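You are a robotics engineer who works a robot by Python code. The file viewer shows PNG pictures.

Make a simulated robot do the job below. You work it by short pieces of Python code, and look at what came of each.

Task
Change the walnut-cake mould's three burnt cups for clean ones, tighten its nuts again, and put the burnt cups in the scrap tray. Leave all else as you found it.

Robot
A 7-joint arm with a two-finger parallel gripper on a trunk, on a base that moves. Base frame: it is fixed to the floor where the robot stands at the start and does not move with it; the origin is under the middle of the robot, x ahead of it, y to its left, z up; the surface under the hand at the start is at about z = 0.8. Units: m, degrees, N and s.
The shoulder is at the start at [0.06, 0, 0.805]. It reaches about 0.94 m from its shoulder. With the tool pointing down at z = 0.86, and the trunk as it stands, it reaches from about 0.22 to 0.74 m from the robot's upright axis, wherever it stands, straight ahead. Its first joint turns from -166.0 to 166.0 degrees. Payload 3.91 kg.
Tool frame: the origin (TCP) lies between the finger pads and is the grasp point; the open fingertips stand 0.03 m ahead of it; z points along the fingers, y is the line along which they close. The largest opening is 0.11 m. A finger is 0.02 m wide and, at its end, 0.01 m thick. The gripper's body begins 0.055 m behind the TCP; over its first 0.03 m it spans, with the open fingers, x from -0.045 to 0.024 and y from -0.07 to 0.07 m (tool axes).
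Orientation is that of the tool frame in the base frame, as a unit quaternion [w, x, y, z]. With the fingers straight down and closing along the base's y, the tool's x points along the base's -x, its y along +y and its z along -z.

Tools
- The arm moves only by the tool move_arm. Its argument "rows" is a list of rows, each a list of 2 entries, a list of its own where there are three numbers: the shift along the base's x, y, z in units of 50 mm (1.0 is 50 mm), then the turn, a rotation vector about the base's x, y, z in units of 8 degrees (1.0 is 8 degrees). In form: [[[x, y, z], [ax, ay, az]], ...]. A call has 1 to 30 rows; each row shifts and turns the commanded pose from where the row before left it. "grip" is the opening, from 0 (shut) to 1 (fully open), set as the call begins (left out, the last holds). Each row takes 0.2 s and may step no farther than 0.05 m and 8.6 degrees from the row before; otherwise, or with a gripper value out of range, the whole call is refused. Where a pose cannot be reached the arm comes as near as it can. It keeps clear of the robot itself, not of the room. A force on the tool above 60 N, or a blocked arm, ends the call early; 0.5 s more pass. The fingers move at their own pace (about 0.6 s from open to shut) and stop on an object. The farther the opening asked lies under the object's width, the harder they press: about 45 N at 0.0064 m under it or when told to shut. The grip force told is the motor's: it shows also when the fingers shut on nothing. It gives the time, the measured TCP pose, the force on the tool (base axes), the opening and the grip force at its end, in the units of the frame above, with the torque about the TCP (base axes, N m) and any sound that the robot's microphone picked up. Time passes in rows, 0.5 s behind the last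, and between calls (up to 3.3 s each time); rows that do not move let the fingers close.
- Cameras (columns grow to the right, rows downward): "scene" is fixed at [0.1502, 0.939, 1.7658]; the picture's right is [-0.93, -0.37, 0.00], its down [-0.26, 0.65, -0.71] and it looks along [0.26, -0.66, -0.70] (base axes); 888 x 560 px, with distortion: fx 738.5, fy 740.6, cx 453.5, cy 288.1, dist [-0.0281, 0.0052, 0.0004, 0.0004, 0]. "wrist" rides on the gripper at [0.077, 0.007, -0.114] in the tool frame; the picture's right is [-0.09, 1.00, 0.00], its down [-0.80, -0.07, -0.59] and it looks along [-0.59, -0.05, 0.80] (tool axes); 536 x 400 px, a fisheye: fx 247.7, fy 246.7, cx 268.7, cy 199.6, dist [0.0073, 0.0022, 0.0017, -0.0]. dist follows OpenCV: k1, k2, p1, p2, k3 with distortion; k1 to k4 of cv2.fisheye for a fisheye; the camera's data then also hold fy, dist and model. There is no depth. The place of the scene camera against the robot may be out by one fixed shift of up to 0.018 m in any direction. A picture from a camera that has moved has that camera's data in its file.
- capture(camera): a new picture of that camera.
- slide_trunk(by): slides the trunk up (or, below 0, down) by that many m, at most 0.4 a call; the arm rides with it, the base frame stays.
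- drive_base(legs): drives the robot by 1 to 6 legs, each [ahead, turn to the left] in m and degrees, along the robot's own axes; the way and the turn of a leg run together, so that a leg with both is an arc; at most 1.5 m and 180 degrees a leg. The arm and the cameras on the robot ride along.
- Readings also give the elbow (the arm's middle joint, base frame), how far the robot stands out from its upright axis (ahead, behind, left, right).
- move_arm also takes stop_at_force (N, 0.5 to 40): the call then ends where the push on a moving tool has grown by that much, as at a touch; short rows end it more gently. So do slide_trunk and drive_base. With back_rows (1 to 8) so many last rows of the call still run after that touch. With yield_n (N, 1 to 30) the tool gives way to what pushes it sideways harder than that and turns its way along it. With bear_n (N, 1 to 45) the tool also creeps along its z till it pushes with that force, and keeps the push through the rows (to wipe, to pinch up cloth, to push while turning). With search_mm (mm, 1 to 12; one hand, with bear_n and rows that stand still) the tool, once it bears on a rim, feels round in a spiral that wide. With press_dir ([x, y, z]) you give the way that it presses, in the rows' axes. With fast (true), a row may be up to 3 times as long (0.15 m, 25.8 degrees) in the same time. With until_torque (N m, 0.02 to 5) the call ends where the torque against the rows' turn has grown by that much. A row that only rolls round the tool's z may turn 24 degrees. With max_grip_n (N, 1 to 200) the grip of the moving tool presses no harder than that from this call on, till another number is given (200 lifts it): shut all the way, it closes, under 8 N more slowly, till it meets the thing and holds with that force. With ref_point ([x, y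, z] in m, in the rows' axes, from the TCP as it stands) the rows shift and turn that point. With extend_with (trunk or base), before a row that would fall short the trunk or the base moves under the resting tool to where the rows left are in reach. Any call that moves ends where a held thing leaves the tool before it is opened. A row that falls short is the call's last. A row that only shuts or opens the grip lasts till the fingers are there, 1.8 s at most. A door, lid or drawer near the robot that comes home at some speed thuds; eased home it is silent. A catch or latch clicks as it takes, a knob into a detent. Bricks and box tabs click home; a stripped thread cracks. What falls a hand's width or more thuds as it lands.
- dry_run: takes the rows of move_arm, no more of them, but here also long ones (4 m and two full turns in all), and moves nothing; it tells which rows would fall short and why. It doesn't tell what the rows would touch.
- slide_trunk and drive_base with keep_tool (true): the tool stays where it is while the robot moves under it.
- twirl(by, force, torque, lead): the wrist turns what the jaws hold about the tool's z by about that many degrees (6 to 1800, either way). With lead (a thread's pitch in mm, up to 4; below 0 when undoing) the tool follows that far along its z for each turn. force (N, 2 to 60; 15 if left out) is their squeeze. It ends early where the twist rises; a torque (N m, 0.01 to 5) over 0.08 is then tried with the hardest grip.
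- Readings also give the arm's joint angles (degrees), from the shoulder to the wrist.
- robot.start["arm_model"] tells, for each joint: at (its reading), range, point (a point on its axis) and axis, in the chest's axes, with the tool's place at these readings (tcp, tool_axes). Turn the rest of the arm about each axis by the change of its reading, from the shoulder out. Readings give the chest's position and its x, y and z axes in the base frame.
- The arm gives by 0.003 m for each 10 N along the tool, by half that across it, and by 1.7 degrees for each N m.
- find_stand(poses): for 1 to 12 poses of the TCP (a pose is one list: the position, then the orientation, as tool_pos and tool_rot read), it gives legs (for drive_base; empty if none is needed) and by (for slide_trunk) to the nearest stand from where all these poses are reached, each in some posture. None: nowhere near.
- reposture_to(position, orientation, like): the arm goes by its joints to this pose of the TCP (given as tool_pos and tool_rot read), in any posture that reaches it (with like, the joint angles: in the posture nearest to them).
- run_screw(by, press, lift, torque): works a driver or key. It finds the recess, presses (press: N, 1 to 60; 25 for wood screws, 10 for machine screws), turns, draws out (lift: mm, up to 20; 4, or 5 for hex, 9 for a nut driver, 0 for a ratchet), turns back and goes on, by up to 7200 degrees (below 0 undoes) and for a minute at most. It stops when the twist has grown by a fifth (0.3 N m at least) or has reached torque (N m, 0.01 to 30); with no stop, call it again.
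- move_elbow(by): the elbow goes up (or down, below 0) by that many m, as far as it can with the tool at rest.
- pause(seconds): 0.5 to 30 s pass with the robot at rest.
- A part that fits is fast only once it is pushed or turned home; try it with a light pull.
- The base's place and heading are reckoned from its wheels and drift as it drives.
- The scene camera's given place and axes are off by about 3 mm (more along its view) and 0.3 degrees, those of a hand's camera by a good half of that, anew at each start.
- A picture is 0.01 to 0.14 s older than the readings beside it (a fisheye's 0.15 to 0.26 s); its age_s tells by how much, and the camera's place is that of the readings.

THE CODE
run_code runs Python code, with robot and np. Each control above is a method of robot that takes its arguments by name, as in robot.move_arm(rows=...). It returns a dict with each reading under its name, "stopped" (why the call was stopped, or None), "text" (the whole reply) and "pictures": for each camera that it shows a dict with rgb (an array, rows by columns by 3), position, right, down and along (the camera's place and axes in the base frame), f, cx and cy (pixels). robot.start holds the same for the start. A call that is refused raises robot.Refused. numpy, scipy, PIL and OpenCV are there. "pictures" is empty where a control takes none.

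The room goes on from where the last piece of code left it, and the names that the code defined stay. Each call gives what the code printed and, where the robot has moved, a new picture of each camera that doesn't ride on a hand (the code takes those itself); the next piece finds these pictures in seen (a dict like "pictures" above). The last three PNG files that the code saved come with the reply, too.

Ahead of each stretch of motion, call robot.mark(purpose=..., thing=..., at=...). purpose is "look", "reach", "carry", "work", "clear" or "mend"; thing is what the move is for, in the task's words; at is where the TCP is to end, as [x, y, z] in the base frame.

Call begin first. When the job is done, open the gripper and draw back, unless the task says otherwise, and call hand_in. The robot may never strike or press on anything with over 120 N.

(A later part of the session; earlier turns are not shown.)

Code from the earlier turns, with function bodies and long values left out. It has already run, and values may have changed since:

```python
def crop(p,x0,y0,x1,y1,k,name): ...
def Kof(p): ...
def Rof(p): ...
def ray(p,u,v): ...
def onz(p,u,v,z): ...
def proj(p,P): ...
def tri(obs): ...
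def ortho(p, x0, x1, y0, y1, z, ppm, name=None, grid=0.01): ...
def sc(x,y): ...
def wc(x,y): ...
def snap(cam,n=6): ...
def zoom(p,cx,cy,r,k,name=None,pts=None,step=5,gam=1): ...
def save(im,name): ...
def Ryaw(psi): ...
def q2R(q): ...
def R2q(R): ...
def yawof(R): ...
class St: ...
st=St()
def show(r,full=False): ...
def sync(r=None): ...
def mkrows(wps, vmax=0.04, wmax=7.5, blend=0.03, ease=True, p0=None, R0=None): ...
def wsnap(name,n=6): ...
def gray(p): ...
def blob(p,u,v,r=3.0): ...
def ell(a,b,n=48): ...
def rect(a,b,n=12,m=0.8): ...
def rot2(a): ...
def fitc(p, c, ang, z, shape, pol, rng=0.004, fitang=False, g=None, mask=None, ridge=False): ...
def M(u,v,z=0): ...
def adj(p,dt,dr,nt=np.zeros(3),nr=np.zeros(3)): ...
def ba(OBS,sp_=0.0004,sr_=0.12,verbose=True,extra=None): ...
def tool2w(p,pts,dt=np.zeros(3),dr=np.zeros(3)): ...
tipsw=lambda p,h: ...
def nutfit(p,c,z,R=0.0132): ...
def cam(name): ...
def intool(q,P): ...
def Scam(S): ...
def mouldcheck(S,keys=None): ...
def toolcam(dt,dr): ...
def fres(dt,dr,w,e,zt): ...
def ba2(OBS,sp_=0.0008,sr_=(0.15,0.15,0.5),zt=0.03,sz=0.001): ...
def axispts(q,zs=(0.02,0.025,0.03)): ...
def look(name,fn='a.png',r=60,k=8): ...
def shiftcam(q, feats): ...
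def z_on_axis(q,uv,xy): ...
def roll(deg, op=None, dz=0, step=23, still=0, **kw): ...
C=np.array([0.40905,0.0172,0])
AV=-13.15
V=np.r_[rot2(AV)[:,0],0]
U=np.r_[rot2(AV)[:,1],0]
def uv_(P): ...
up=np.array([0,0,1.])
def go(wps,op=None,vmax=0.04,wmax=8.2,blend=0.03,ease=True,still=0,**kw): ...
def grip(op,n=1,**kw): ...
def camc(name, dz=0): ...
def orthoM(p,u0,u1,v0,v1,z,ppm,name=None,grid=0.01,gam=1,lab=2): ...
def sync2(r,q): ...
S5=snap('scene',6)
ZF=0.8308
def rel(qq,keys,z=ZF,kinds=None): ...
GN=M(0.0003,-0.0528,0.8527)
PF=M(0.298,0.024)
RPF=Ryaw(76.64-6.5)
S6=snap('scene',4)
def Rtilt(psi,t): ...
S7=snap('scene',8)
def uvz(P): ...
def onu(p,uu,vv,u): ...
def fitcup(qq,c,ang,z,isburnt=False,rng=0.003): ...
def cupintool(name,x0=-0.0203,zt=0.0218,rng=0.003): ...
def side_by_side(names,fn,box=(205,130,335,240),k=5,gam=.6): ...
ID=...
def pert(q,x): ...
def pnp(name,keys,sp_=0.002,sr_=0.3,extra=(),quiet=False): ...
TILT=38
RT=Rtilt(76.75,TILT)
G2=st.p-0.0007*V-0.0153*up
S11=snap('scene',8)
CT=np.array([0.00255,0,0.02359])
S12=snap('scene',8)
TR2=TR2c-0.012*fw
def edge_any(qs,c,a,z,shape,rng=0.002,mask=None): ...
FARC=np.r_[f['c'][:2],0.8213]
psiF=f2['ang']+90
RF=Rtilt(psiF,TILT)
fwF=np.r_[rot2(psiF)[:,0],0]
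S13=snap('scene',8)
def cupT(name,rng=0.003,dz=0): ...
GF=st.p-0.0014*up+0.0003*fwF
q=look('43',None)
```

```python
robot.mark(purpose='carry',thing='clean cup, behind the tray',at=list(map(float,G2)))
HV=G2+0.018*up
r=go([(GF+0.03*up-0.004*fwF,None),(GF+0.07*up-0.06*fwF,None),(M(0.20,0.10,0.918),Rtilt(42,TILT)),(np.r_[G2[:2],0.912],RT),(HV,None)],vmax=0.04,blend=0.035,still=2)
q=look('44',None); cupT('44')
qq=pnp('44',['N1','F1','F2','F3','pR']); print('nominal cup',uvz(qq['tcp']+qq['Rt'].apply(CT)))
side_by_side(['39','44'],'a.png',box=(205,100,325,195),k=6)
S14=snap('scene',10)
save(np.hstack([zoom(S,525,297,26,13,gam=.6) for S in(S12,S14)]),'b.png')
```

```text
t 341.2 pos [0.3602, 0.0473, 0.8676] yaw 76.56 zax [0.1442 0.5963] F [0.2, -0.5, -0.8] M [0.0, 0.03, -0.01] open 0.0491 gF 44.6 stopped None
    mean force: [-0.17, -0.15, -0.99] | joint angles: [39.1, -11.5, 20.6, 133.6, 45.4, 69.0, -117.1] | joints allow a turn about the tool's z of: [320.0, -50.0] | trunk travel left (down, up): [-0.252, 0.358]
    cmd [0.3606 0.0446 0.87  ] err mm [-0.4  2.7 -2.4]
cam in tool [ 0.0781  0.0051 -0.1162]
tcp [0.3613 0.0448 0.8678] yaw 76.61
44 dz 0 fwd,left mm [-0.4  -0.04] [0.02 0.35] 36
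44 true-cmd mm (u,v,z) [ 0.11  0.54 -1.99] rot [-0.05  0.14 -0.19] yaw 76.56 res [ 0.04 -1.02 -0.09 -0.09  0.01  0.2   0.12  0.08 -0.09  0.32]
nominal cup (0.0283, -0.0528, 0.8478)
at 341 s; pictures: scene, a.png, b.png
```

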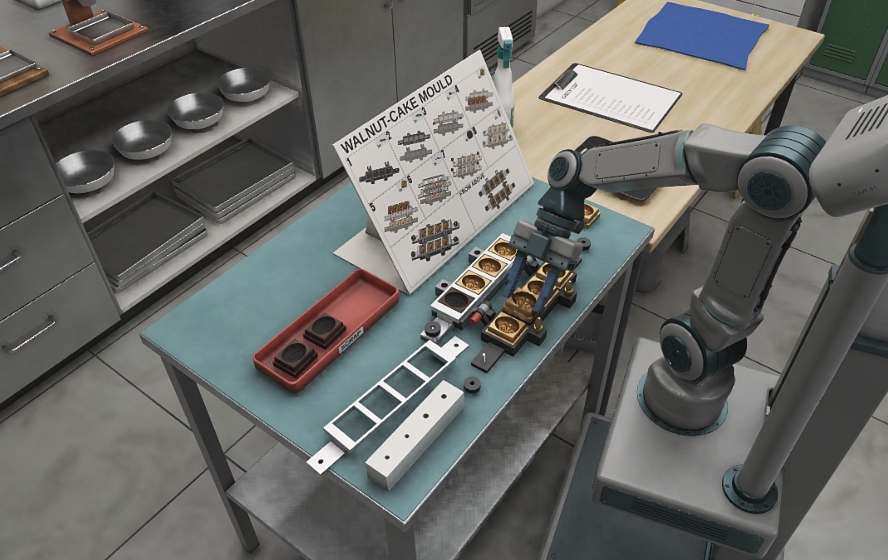

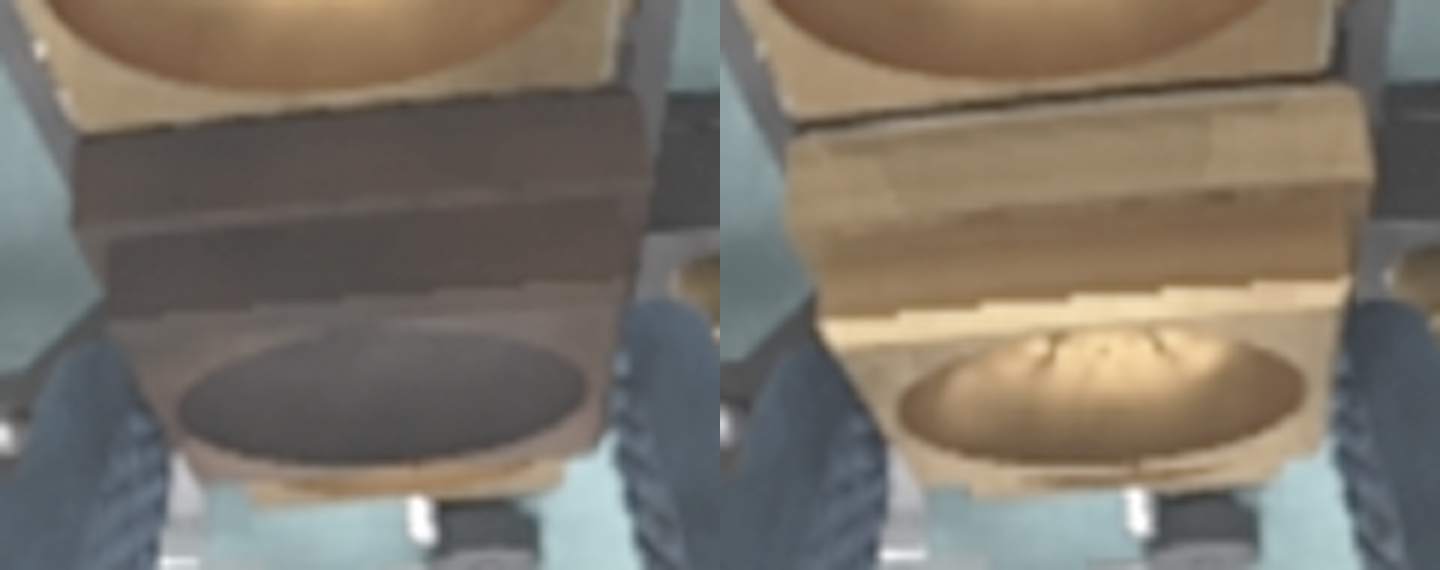

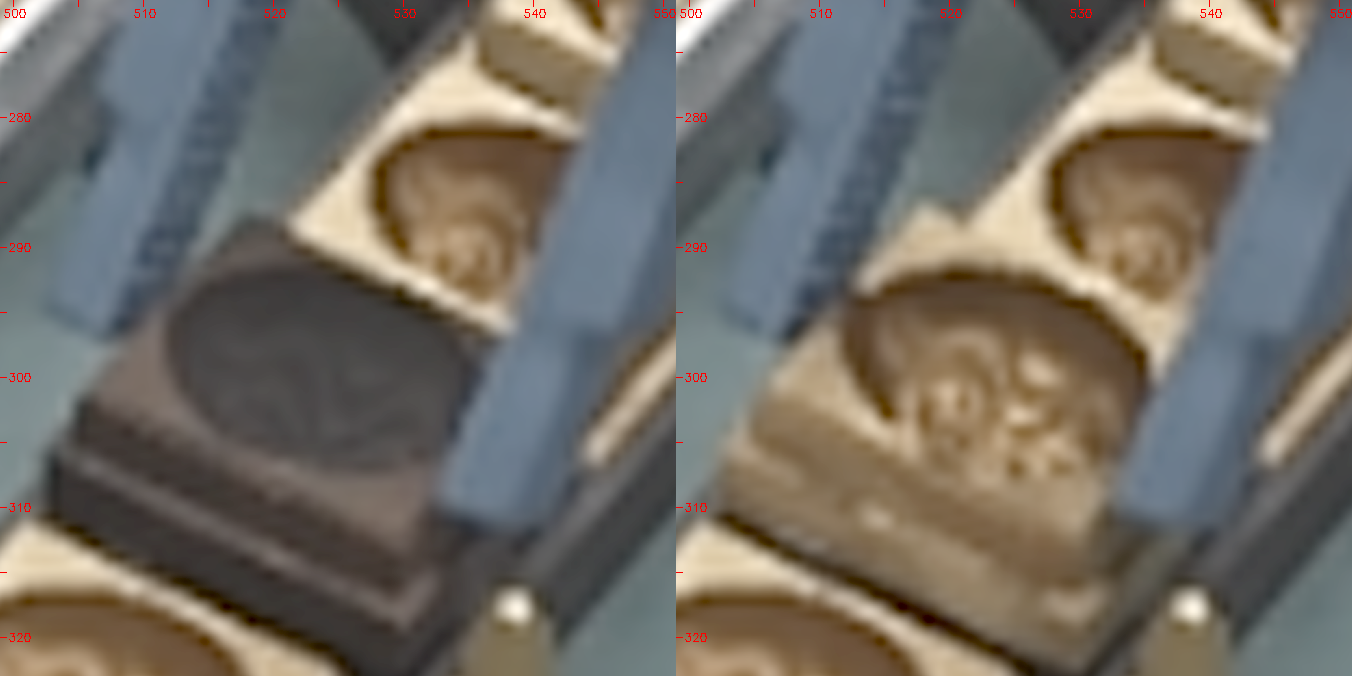

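```python
def insert(xy,zend,F=3,step=0.003,lift=0.0):
    first=np.r_[xy[:2],st.p[2]+lift]; n=int(np.ceil((first[2]-zend)/step))
    rows=[[list(map(float,(first-st.p)/0.05)),[0,0,0]]]+[[[0,0,float((zend-first[2])/n/0.05)],[0,0,0]]]*n
    r=robot.move_arm(rows=rows,stop_at_force=F); show(r)
    st.p=np.r_[xy[:2],r['tool_pos'][2] if r['stopped'] else zend]; return r
r=insert(st.p-0.0004*U+0.00045*V,0.849,lift=-0.001)
q=look('45',None); cupT('45')
qq=pnp('45',['N1','F1','F2','F3','pR']); print('nominal cup',uvz(qq['tcp']+qq['Rt'].apply(CT)))
side_by_side(['38','45'],'a.png',box=(205,100,325,195),k=6)
S15=snap('scene',8)
save(np.hstack([zoom(S,525,300,26,13,gam=.6) for S in(S11,S15)]),'b.png')
```

```text
t 342.7 pos [0.361, 0.0449, 0.8622] yaw 76.47 zax [0.1459 0.5966] F [0.1, 0.7, -0.3] M [0.01, 0.0, -0.06] open 0.0491 gF 44.6 stopped stopped in row 5: the force on the tool changed by as much as was asked; the commanded pose now lies on the row's line, as far along as the tool got
    joint angles: [39.0, -11.0, 20.4, 134.1, 45.4, 68.3, -117.7] | joints allow a turn about the tool's z of: [320.0, -50.0] | trunk travel left (down, up): [-0.253, 0.357] | stopped in row 5: the force on the tool changed by as much as was asked; the commanded pose now lies on the row's line, as far along as the tool got
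cam in tool [ 0.0769  0.0054 -0.1158]
tcp [0.3623 0.0436 0.8628] yaw 76.43
45 dz 0 fwd,left mm [-0.38 -0.1 ] [0.01 0.48] 36
45 true-cmd mm (u,v,z) [-0.59  0.93 -0.6 ] rot [-0.18  0.05 -0.25] yaw 76.50 res [ 0.1  -0.78 -0.09 -0.09 -0.06  0.36  0.14 -0.03 -0.11  0.28]
nominal cup (0.0272, -0.0519, 0.8414)
at 343 s; pictures: scene, a.png, b.png
```

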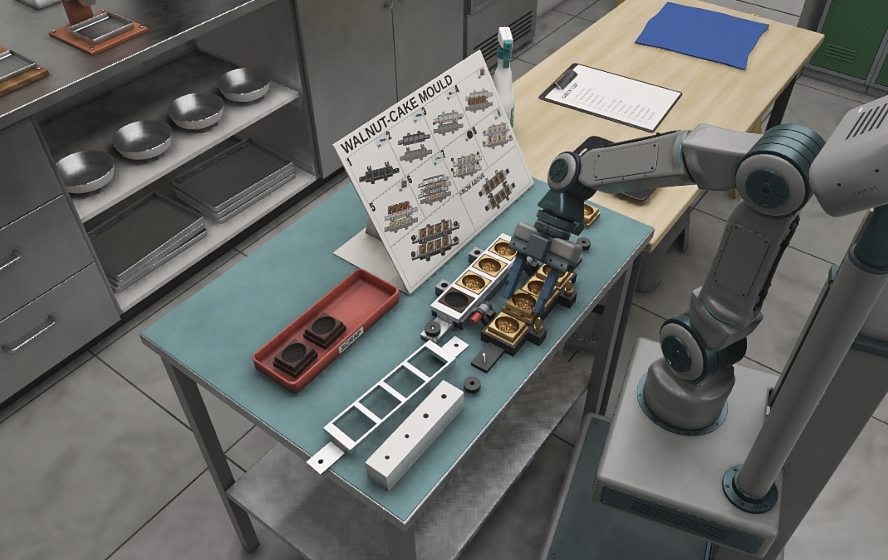

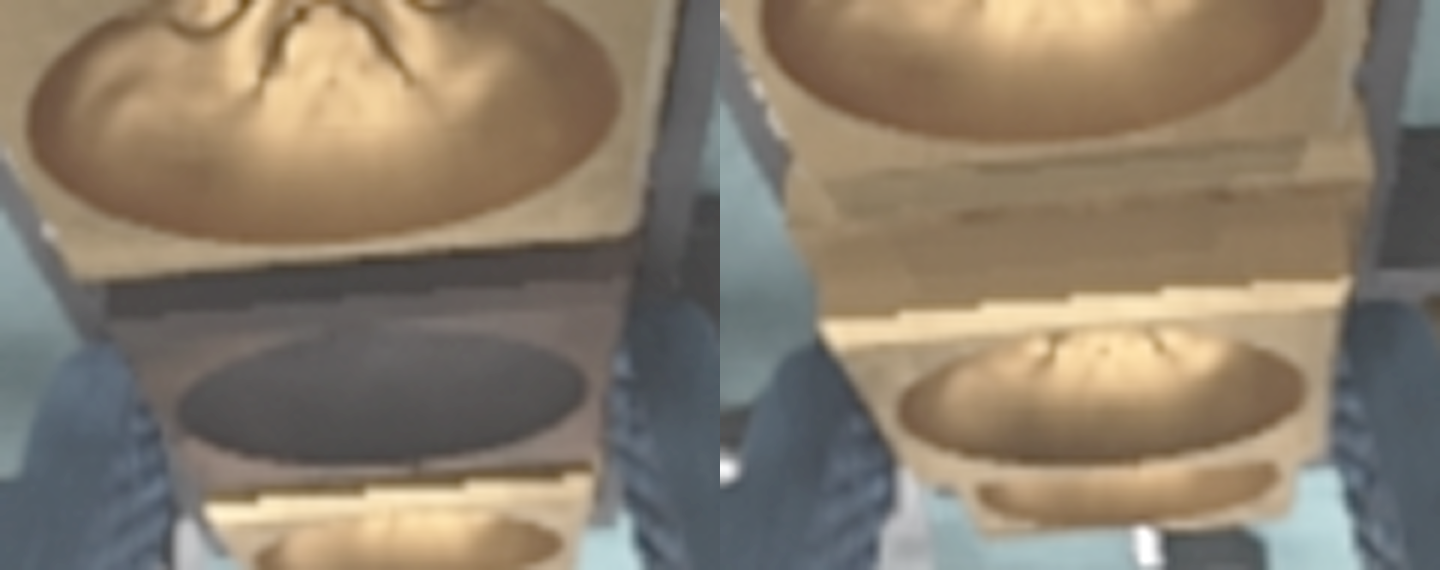

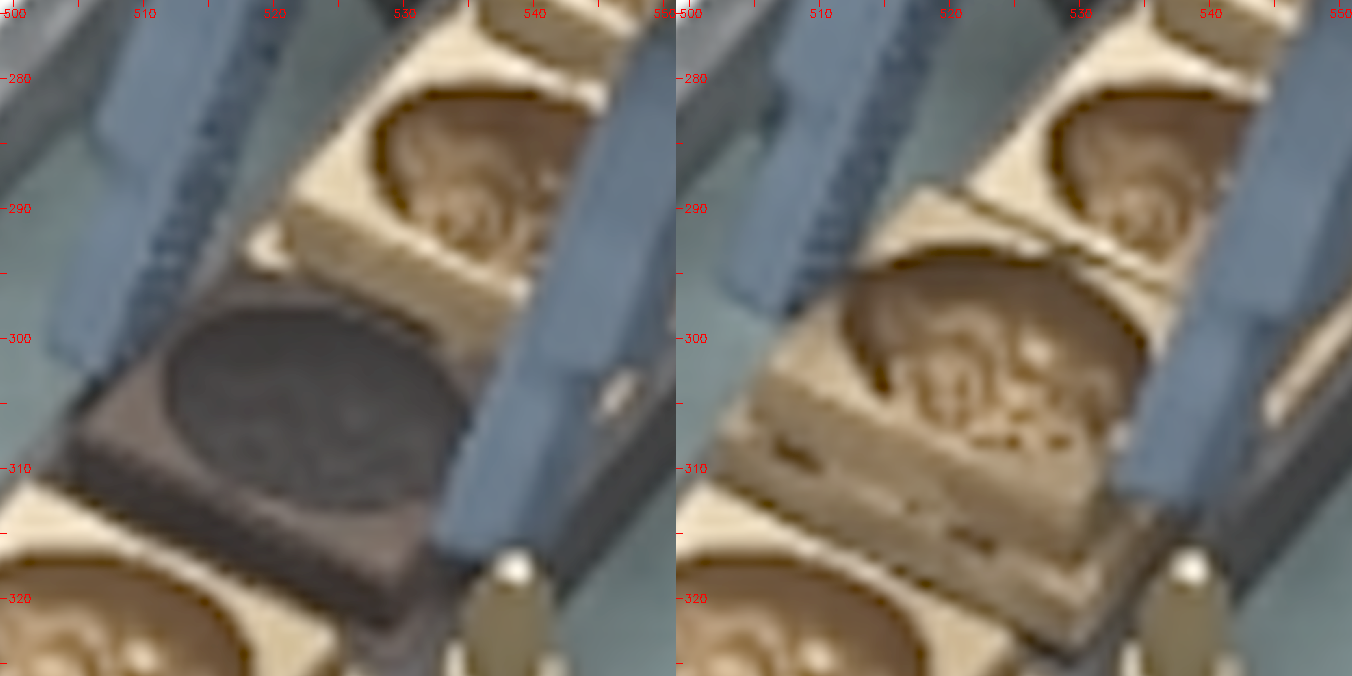

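```python
def scene_off(S,k,z,mask=None,c=None):
    qs=Scam(S); c=ID[k] if c is None else c
    f=fitc(qs,c,AV,z,ell(0.0218,0.0182),1,rng=0.0025,mask=mask); return f
mk=lambda P,N: P[:,0]>-0.012
for nm,S,z in [('S7 seated burnt',S7,ZF),('S11 burnt gripped',S11,ZF),('S12 burnt hover',S12,0.8466),('S14',S14,0.8478),('S15',S15,0.8414)]:
    f=scene_off(S,'N2',z,mk); print(nm,np.round(np.array(uv_(f['c']))*1e3,2),np.round(f['d'],2),f['n'],'/',f['N'],end=' | ')
    for k in('N3','N1'):
        g=scene_off(S,k,ZF,mk); print(k,np.round(np.array(uv_(g['c']))*1e3,2),end=' ')
    print()
for n,S,z in(('38',S11,ZF),('39',S12,0.8466),('44',S14,0.8478),('45',S15,0.8414)):
    qq=pnp(n,['N1','F1','F2','F3','pR'],quiet=True); c=qq['tcp']+qq['Rt'].apply(CT)
    f=fitc(qq,c,AV,c[2],ell(0.0218,0.0182),1,rng=0.002); g=scene_off(S,'N2',z,mk)
    P,res=tri([(qq,*proj(qq,f['c'])[0]),(Scam(S),*proj(Scam(S),g['c'])[0])]); print(n,np.round(np.array([(P-C)@U,(P-C)@V,P[2]])*1e3,2),np.round(res*1e3,2))
```

```text
S7 seated burnt [ 26.9 -52.4] [0.27 0.16] 26 / 33 | N3 [ 81.2 -52.5] N1 [-27.3 -52.8] 
S11 burnt gripped [ 26.8 -52.7] [0.13 0.14] 25 / 33 | N3 [ 81.2 -52.8] N1 [-27.3 -54.4] 
S12 burnt hover [ 26.8 -53.1] [0.34 1.13] 19 / 33 | N3 [ 81.2 -52.6] N1 [-27.3 -52.9] 
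S14 [ 28.4 -54.2] [1.3  0.34] 19 / 33 | N3 [ 81.2 -52.6] N1 [-27.1 -52.1] 
S15 [ 25.6 -51.8] [0.1  0.14] 23 / 33 | N3 [ 81.2 -52.8] N1 [-27.2 -51.8] 
38 [ 26.84 -52.52 830.94] [0.21 0.21]
39 [ 26.94 -52.88 846.87] [0.3 0.3]
44 [ 28.02 -53.41 847.54] [0.62 0.62]
45 [ 25.9  -51.95 841.74] [0.05 0.05]
at 343 s; pictures: none, as the robot has not moved
```

```python
robot.mark(purpose='mend',thing='clean cup, behind the tray',at=list(map(float,G2)))
r=insert(st.p+0.001*U-0.0004*V,0.848,lift=0.0004,step=0.0025)
q=look('46',None); cupT('46')
qq=pnp('46',['N1','F1','F2','F3','pR']); print('nominal cup',uvz(qq['tcp']+qq['Rt'].apply(CT)))
side_by_side(['38','46'],'a.png',box=(205,100,325,195),k=6)
S16=snap('scene',8)
save(np.hstack([zoom(S,525,300,26,13,gam=.6) for S in(S11,S16)]),'b.png')
```

```text
t 344.7 pos [0.3593, 0.046, 0.8516] yaw 76.44 zax [0.1471 0.5954] F [0.1, -0.5, -0.4] M [0.02, -0.02, 0.02] open 0.0491 gF 44.9 stopped stopped in row 7: the force on the tool changed by as much as was asked; the commanded pose now lies on the row's line, as far along as the tool got
    joint angles: [38.6, -10.0, 20.5, 135.3, 46.0, 66.3, -118.9] | joints allow a turn about the tool's z of: [320.0, -50.0] | trunk travel left (down, up): [-0.253, 0.357] | stopped in row 7: the force on the tool changed by as much as was asked; the commanded pose now lies on the row's line, as far along as the tool got
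cam in tool [ 0.0771  0.0062 -0.114 ]
tcp [0.3596 0.046  0.851 ] yaw 76.55
46 dz 0 fwd,left mm [-0.41 -0.06] [0.01 0.49] 35
46 true-cmd mm (u,v,z) [-0.21  1.26 -0.99] rot [-0.08 -0.09 -0.32] yaw 76.43 res [ 0.47 -0.95 -0.43 -0.05 -0.15  0.13  0.49  0.14 -0.31  0.29]
nominal cup (0.0286, -0.052, 0.8304)
at 345 s; pictures: scene, a.png, b.png
```

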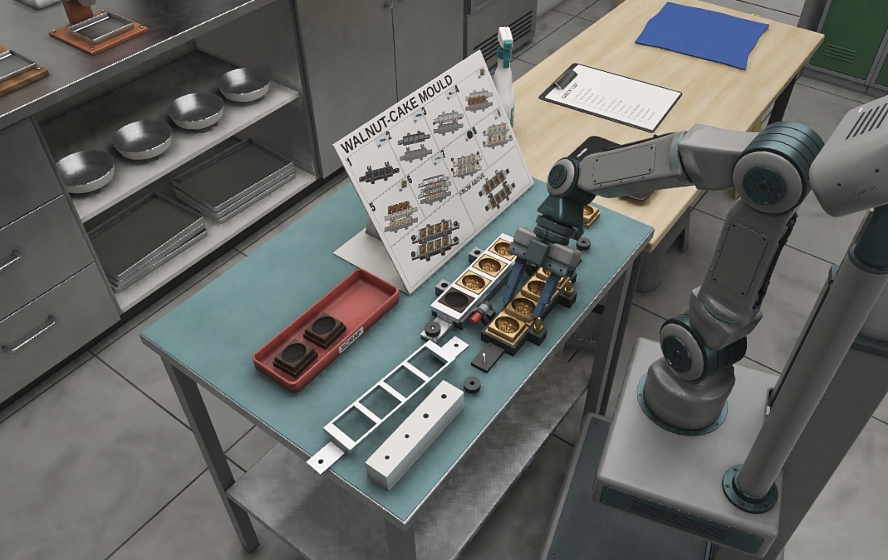

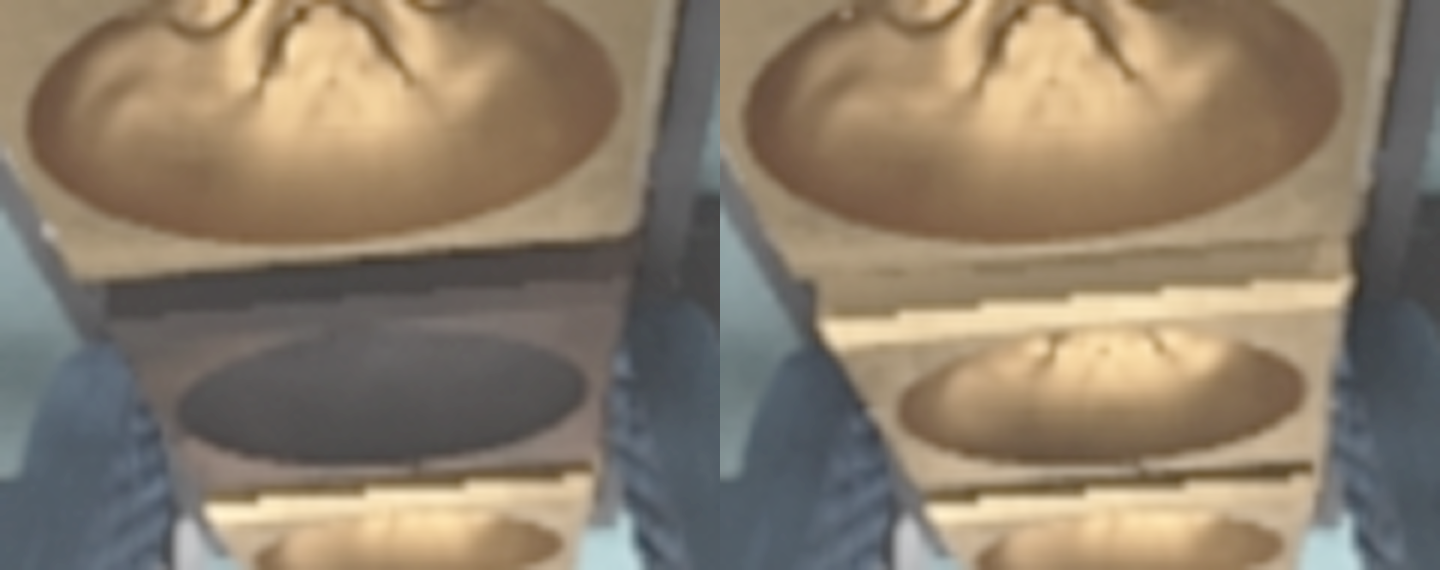

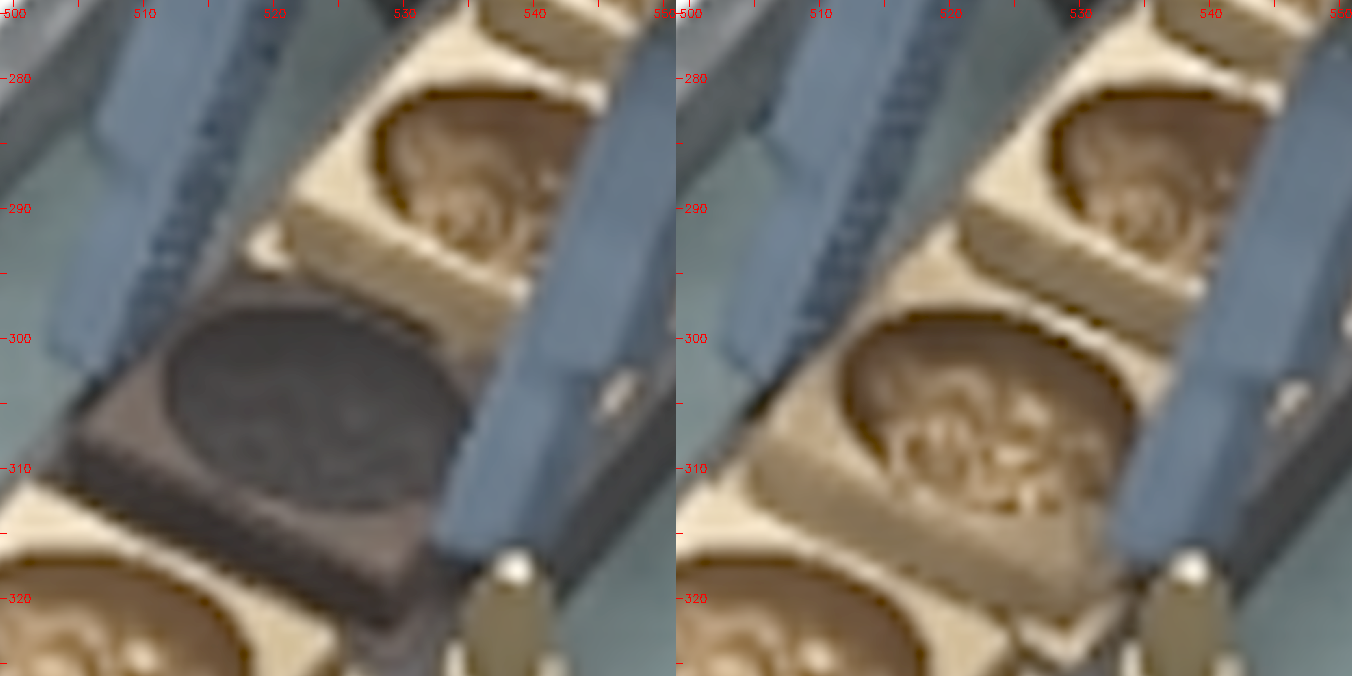

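```python
robot.mark(purpose='clear',thing='clean cup, behind the tray',at=list(map(float,st.p+0.04*up)))
r=grip(0.060)
robot.mark(purpose='reach',thing='near frame of the mould',at=[*map(float,PF[:2]),0.846])
r=go([(st.p+0.052*up,None),(PF+0.912*up,RPF),(PF+0.862*up,None),(PF+0.8458*up,None)],op=0.069,vmax=0.032,blend=0.03,still=2)
q=look('47',None)
def framefit(name,zt=0.0219,wins=(0,1)):
    # frame windows in the tool frame (camera side is +x)
    qq=camc(name); out=[]; a=yawof(qq['Rt'])+90
    for i in wins:
        c=qq['tcp']+qq['Rt'].apply([0.0813-0.0542*i,0,zt])
        mask=(lambda P,N:(N[:,1]*1>-0.5)&(abs(N[:,0])>0.5)|(N[:,1]<-0.5)) 
        f=fitc(qq,c,a,c[2],rect(0.0258,0.0222),1,rng=0.002,fitang=True)
        t=intool(qq,f['c']); out.append(t); print(name,'win',i,np.round(t[:2]*1e3,2),'dang %.2f'%(f['ang']-a),np.round(f['d'],2),f['n'])
    return out
for n in('20','21','22','23','47'): framefit(n)
side_by_side(['23','47'],'a.png',box=(170,0,370,240),k=3,gam=1)
S17=snap('scene',8); mouldcheck(S17,['F0','F1','F2','F3']) if False else None
for k in('N0','N1','N2','N3'): f=scene_off(S17,k,ZF); print(k,np.round(np.array(uv_(f['c']))*1e3,2),f['n'])
crop(S17,470,240,600,380,7,'b.png')
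```

```text
t 345.2 pos [0.3595, 0.0452, 0.8518] yaw 76.44 zax [0.1471 0.5954] F [0.1, -0.4, 0.2] M [-0.04, -0.01, 0.0] open 0.0604 gF 0.1 stopped None
    mean force: [-0.08, 0.09, 0.37] | joint angles: [38.6, -10.2, 20.4, 135.4, 46.0, 66.4, -119.0] | joints allow a turn about the tool's z of: [320.0, -50.0] | trunk travel left (down, up): [-0.253, 0.357]
t 348.7 pos [0.4995, 0.3022, 0.8454] yaw 70.05 zax [ 0.0011 -0.0016] F [0.3, -0.2, 0.7] M [0.0, -0.03, -0.01] open 0.0696 gF 0.1 stopped None
    mean force: [0.14, 0.15, -0.16] | joint angles: [-3.6, 30.8, 45.6, 86.0, -22.6, 72.8, -18.2] | joints allow a turn about the tool's z of: [210.0, -180.0] | trunk travel left (down, up): [-0.253, 0.357]
    cmd [0.5002 0.3019 0.8458] err mm [-0.7  0.3 -0.4]
cam in tool [ 0.0766  0.0055 -0.1158]
tcp [0.5003 0.3019 0.8465] yaw 70.16
20 win 0 [80.55  0.  ] dang -0.05 [0.03 0.08] 43
20 win 1 [26.73  0.08] dang 0.04 [0.09 0.03] 47
21 win 0 [8.055e+01 2.000e-02] dang -0.04 [0.02 0.08] 43
21 win 1 [26.75  0.1 ] dang -0.07 [0.14 0.  ] 46
22 win 0 [8.058e+01 4.000e-02] dang -0.03 [0.   0.06] 44
22 win 1 [26.79  0.06] dang -0.03 [0.15 0.01] 48
23 win 0 [80.56 -0.  ] dang -0.10 [-0.    0.05] 44
23 win 1 [26.79  0.04] dang 0.06 [ 0.16 -0.01] 48
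47 win 0 [80.78 -0.47] dang -0.27 [-0.1  -0.02] 44
47 win 1 [27.23 -0.64] dang -0.14 [ 0.06 -0.09] 46
N0 [-81.3 -52.4] 40
N1 [-27.2 -52.6] 34
N2 [ 26.8 -52.5] 33
N3 [ 81.2 -52.1] 44
at 349 s; pictures: scene, a.png, b.png
```

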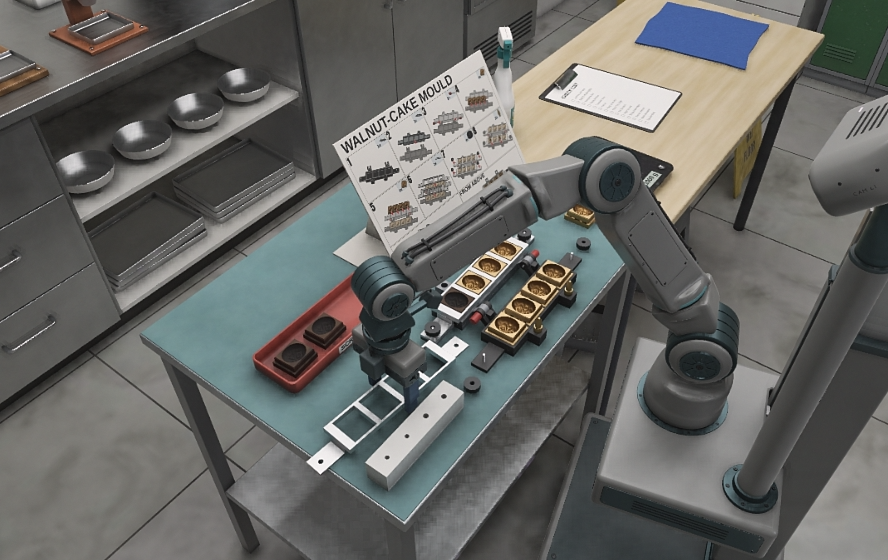

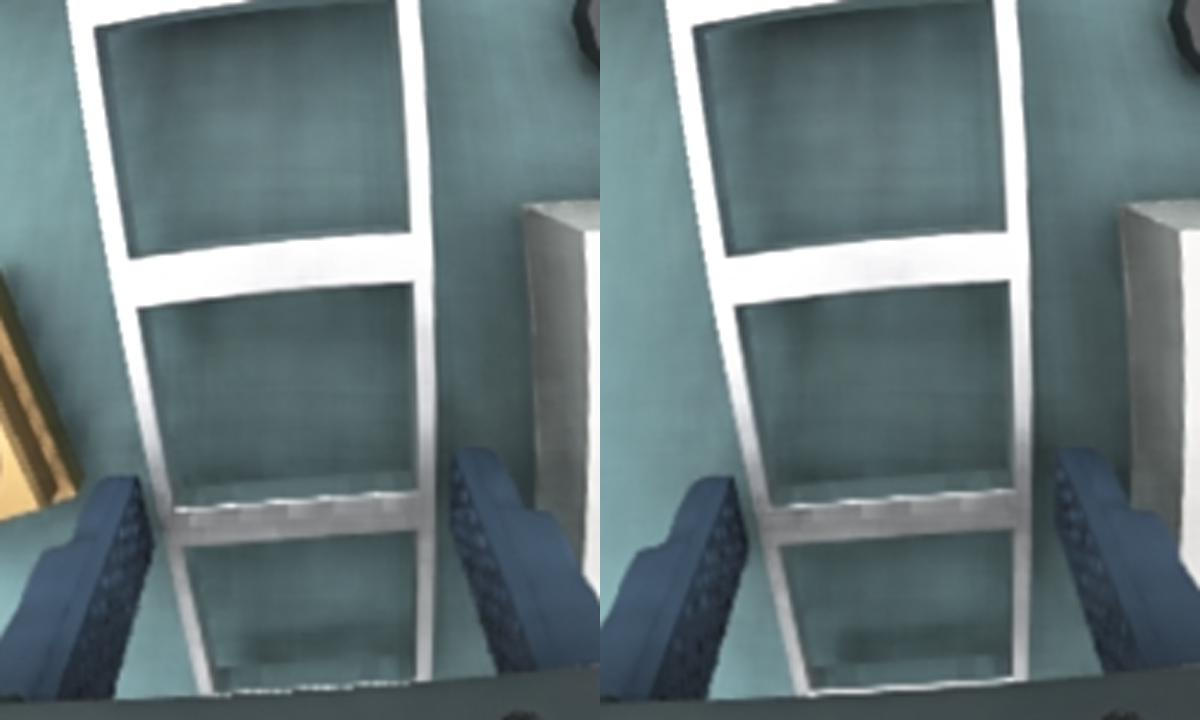

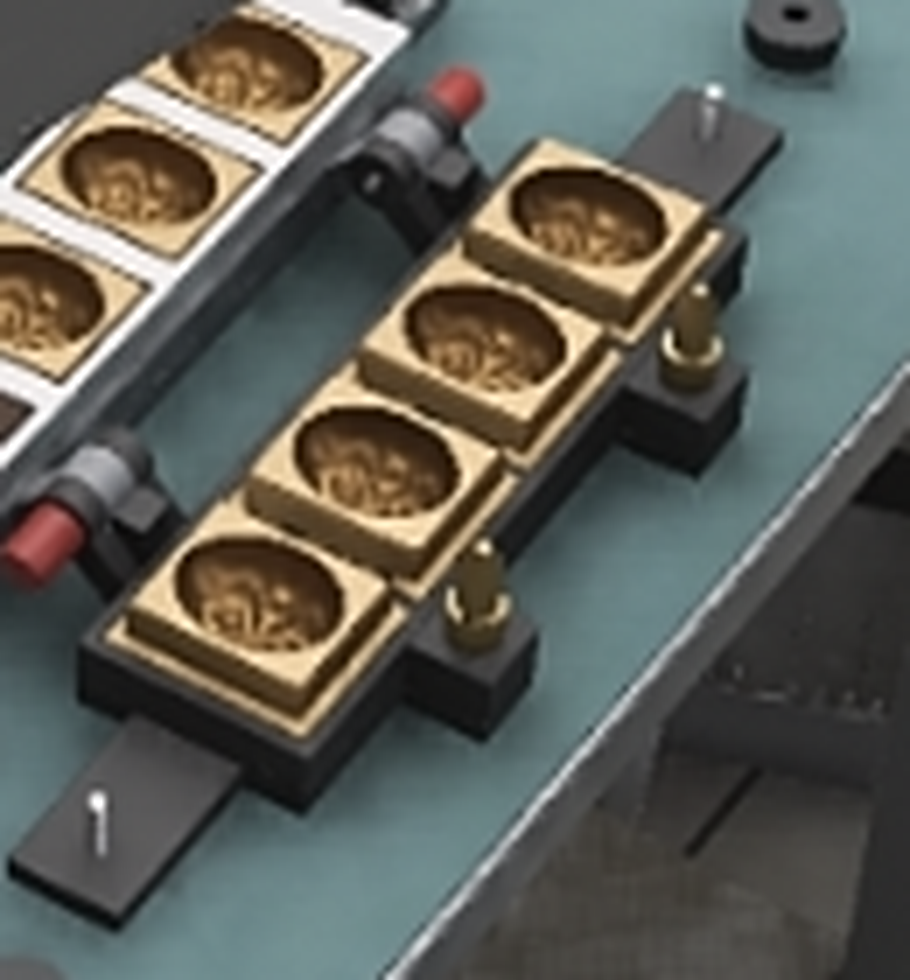

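```python
r=grip(0.0); q=look('48',None); framefit('48')
robot.mark(purpose='carry',thing='near frame of the mould',at=list(map(float,GN)))
GN2=GN+0.0002*U
r=go([(PF+0.908*up,None),(M(0.16,0.005,0.912),Ryaw(73)),(GN2+0.058*up,Ryaw(76.66)),(GN2+0.021*up,None)],vmax=0.03,blend=0.02,still=2)
q=look('49',None); framefit('49')
def framepose(name,keys,wins=(0,1)):
    qq=pnp(name,keys); o=framefit(name,wins=wins)
    d=(o[0]-o[1]); ang=np.degrees(np.arctan2(d[1],d[0]))
    for k,x in(('cam end',0.1525),('far end',-0.1525)):
        cx=(o[0][0]+o[1][0])/2-0.0542
        print('  ',k,np.round(np.array(uvz(qq['tcp']+qq['Rt'].apply([x+cx,(o[0][1]+o[1][1])/2,0.0219+0.021])))*1e3,1))
for n in('20','21','49'): framepose(n,['F0','F1','F2','pR'])
crop(q,0,0,536,400,2,'a.png')
S18=snap('scene',8); save(np.hstack([zoom(S,483,352,22,15,gam=.7) for S in(S6,S18)]),'b.png')
```

```text
t 349.7 pos [0.4992, 0.302, 0.8454] yaw 70.05 zax [ 0.0011 -0.0016] F [1.2, 0.1, 0.4] M [-0.05, -0.01, 0.05] open 0.0587 gF 45.1 stopped None
    mean force: [0.52, -0.34, 0.45] | joint angles: [-3.6, 30.7, 45.6, 86.0, -22.6, 72.7, -18.2] | joints allow a turn about the tool's z of: [210.0, -180.0] | trunk travel left (down, up): [-0.253, 0.357]
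cam in tool [ 0.0765  0.0055 -0.1158]
tcp [0.5001 0.3018 0.8465] yaw 70.14
48 win 0 [80.72  0.32] dang -0.29 [-0.03  0.03] 43
48 win 1 [27.06  0.15] dang -0.21 [ 0.06 -0.06] 48
t 353.5 pos [0.3569, 0.0289, 0.8745] yaw 76.19 zax [-0.0012  0.0016] F [-0.9, 0.5, -2.4] M [-0.02, 0.0, 0.01] open 0.0587 gF 44.5 stopped None
    mean force: [0.13, 0.28, -1.86] | joint angles: [33.3, -13.8, 32.8, 125.3, 8.2, 66.7, -80.8] | joints allow a turn about the tool's z of: [320.0, -100.0] | trunk travel left (down, up): [-0.253, 0.357]
    cmd [0.3577 0.0297 0.8737] err mm [-0.8 -0.8  0.8]
cam in tool [ 0.0763  0.0075 -0.1145]
tcp [0.3562 0.0296 0.8745] yaw 76.34
49 win 0 [80.73  0.28] dang -0.20 [-0.    0.03] 43
49 win 1 [27.05  0.14] dang -0.25 [ 0.08 -0.02] 48
20 true-cmd mm (u,v,z) [-0.82  0.68  0.03] rot [ 0.03 -0.07 -0.1 ] yaw 76.54 res [-0.11 -0.27  0.04 -0.03  0.18  0.21 -0.11  0.06]
20 win 0 [80.55  0.  ] dang -0.05 [0.03 0.08] 43
20 win 1 [26.73  0.08] dang 0.04 [0.09 0.03] 47
   cam end [-152.4  -52.9  809.7]
   far end [152.6 -51.3 809.9]
21 true-cmd mm (u,v,z) [-1.31  1.34 -0.07] rot [ 0.06 -0.09 -0.06] yaw 76.58 res [-0.09 -0.32  0.07 -0.02  0.16  0.25 -0.14  0.06]
21 win 0 [8.055e+01 2.000e-02] dang -0.04 [0.02 0.08] 43
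21 win 1 [26.75  0.1 ] dang -0.07 [0.14 0.  ] 46
   cam end [-152.9  -52.2  835.5]
   far end [152.1 -50.7 836. ]
49 true-cmd mm (u,v,z) [-1.48  0.12 -1.11] rot [ 0.1  -0.   -0.31] yaw 76.35 res [-0.09 -0.35  0.07 -0.05  0.16  0.26 -0.14  0.08]
49 win 0 [80.73  0.28] dang -0.20 [-0.    0.03] 43
49 win 1 [27.05  0.14] dang -0.25 [ 0.08 -0.02] 48
   cam end [-153.1  -54.2  829.4]
   far end [151.9 -51.6 829.9]
at 354 s; pictures: scene, a.png, b.png
```

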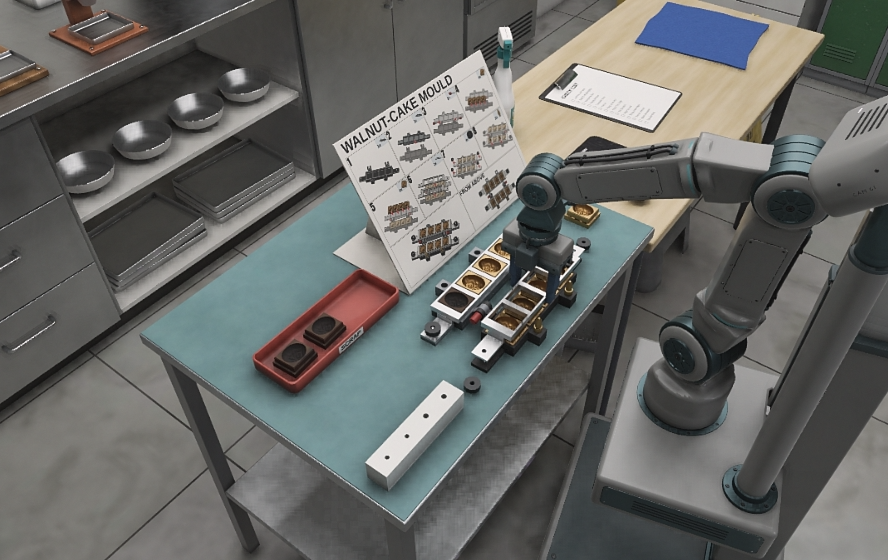

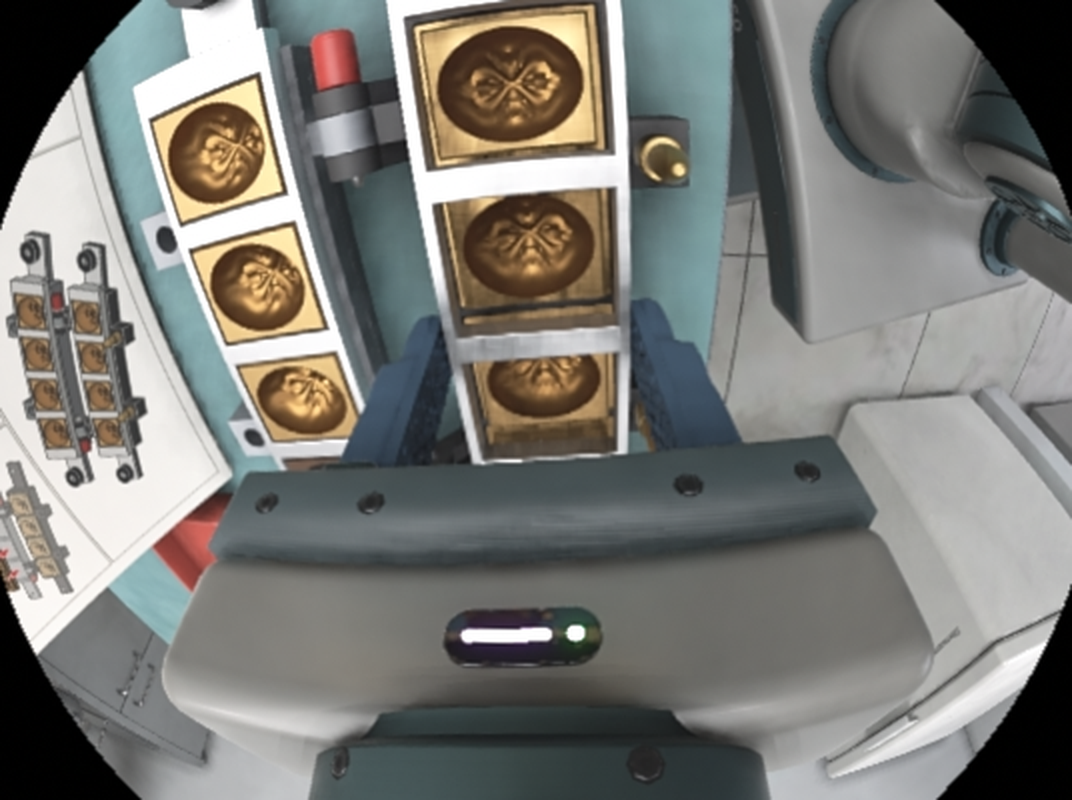

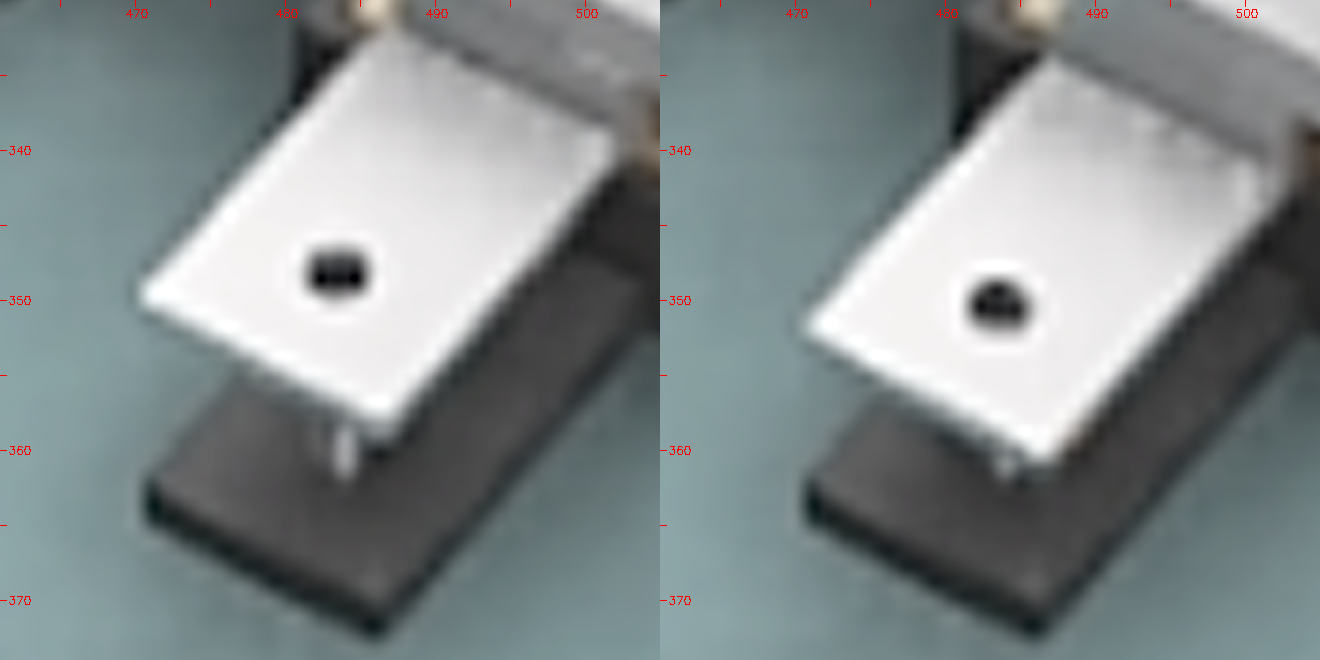

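```python
r=go([(st.p+0.0007*U+0.0006*V-0.002*up,Ryaw(76.66+0.52))],ease=False,still=2)
q=look('50',None); framepose('50',['F0','F1','F2','pR'])
```

```text
t 354.2 pos [0.3571, 0.0294, 0.8724] yaw 76.76 zax [0. 0.] F [0.3, -0.5, -1.7] M [-0.02, -0.04, 0.0] open 0.0587 gF 45.2 stopped None
    mean force: [0.1, 0.17, -1.64] | joint angles: [33.1, -13.5, 32.9, 125.3, 8.0, 66.4, -81.0] | joints allow a turn about the tool's z of: [320.0, -100.0] | trunk travel left (down, up): [-0.253, 0.357]
    cmd [0.3585 0.0302 0.8717] err mm [-1.4 -0.8  0.7]
cam in tool [ 0.0773  0.0056 -0.1155]
tcp [0.3577 0.0288 0.8734] yaw 76.92
50 true-cmd mm (u,v,z) [-1.21  0.19 -0.06] rot [ 0.03 -0.01 -0.35] yaw 76.83 res [-0.08 -0.28  0.04 -0.05  0.14  0.21 -0.11  0.08]
50 win 0 [80.72  0.28] dang -0.22 [-0.01  0.01] 43
50 win 1 [27.05  0.16] dang -0.28 [ 0.11 -0.01] 48
   cam end [-152.2  -52.3  828.7]
   far end [152.8 -52.2 828.8]
at 354 s; pictures: scene
```

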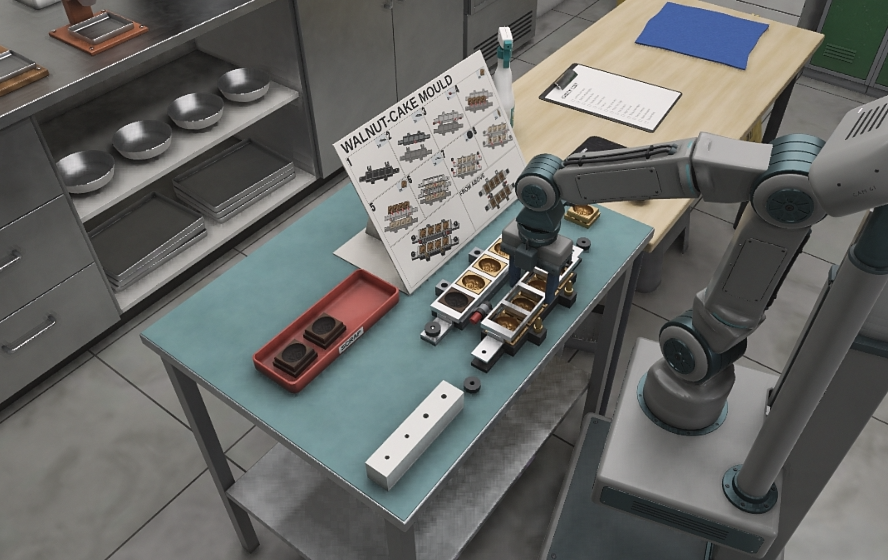

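```python
r=go([(np.r_[st.p[:2],0.849],None)],vmax=0.003,ease=False,stop_at_force=6)
q=look('51',None); framepose('51',['F0','F1','F2','pR'])
crop(q,0,0,536,400,2,'a.png')
S19=snap('scene',8); save(np.hstack([zoom(S,490,348,28,12,gam=.7) for S in(S5,S19)]),'b.png')
```

```text
t 356.5 pos [0.3588, 0.0307, 0.8543] yaw 76.76 zax [0.0016 0.0012] F [1.3, -0.2, -0.8] M [0.02, 0.04, 0.01] open 0.0587 gF 44.6 stopped stopped in row 8: the force on the tool changed by as much as was asked; the commanded pose now lies on the row's line, as far along as the tool got
    joint angles: [32.7, -12.3, 33.5, 127.7, 7.5, 62.7, -80.1] | joints allow a turn about the tool's z of: [320.0, -100.0] | trunk travel left (down, up): [-0.253, 0.357] | stopped in row 8: the force on the tool changed by as much as was asked; the commanded pose now lies on the row's line, as far along as the tool got
    cmd [0.3585 0.0302 0.8543] err mm [0.3 0.5 0. ]
cam in tool [ 0.0763  0.0071 -0.114 ]
tcp [0.3582 0.0311 0.8536] yaw 76.97
51 true-cmd mm (u,v,z) [-0.88  0.57 -1.24] rot [ 0.03  0.   -0.32] yaw 76.86 res [-0.08 -0.27  0.03 -0.02  0.16  0.16 -0.11  0.08]
51 win 0 [80.73  0.25] dang -0.19 [-0.02  0.03] 45
51 win 1 [26.99  0.1 ] dang -0.16 [ 0.03 -0.01] 46
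   cam end [-151.8  -51.8  810.1]
   far end [153.2 -51.9 810.2]
at 356 s; pictures: scene, a.png, b.png
```

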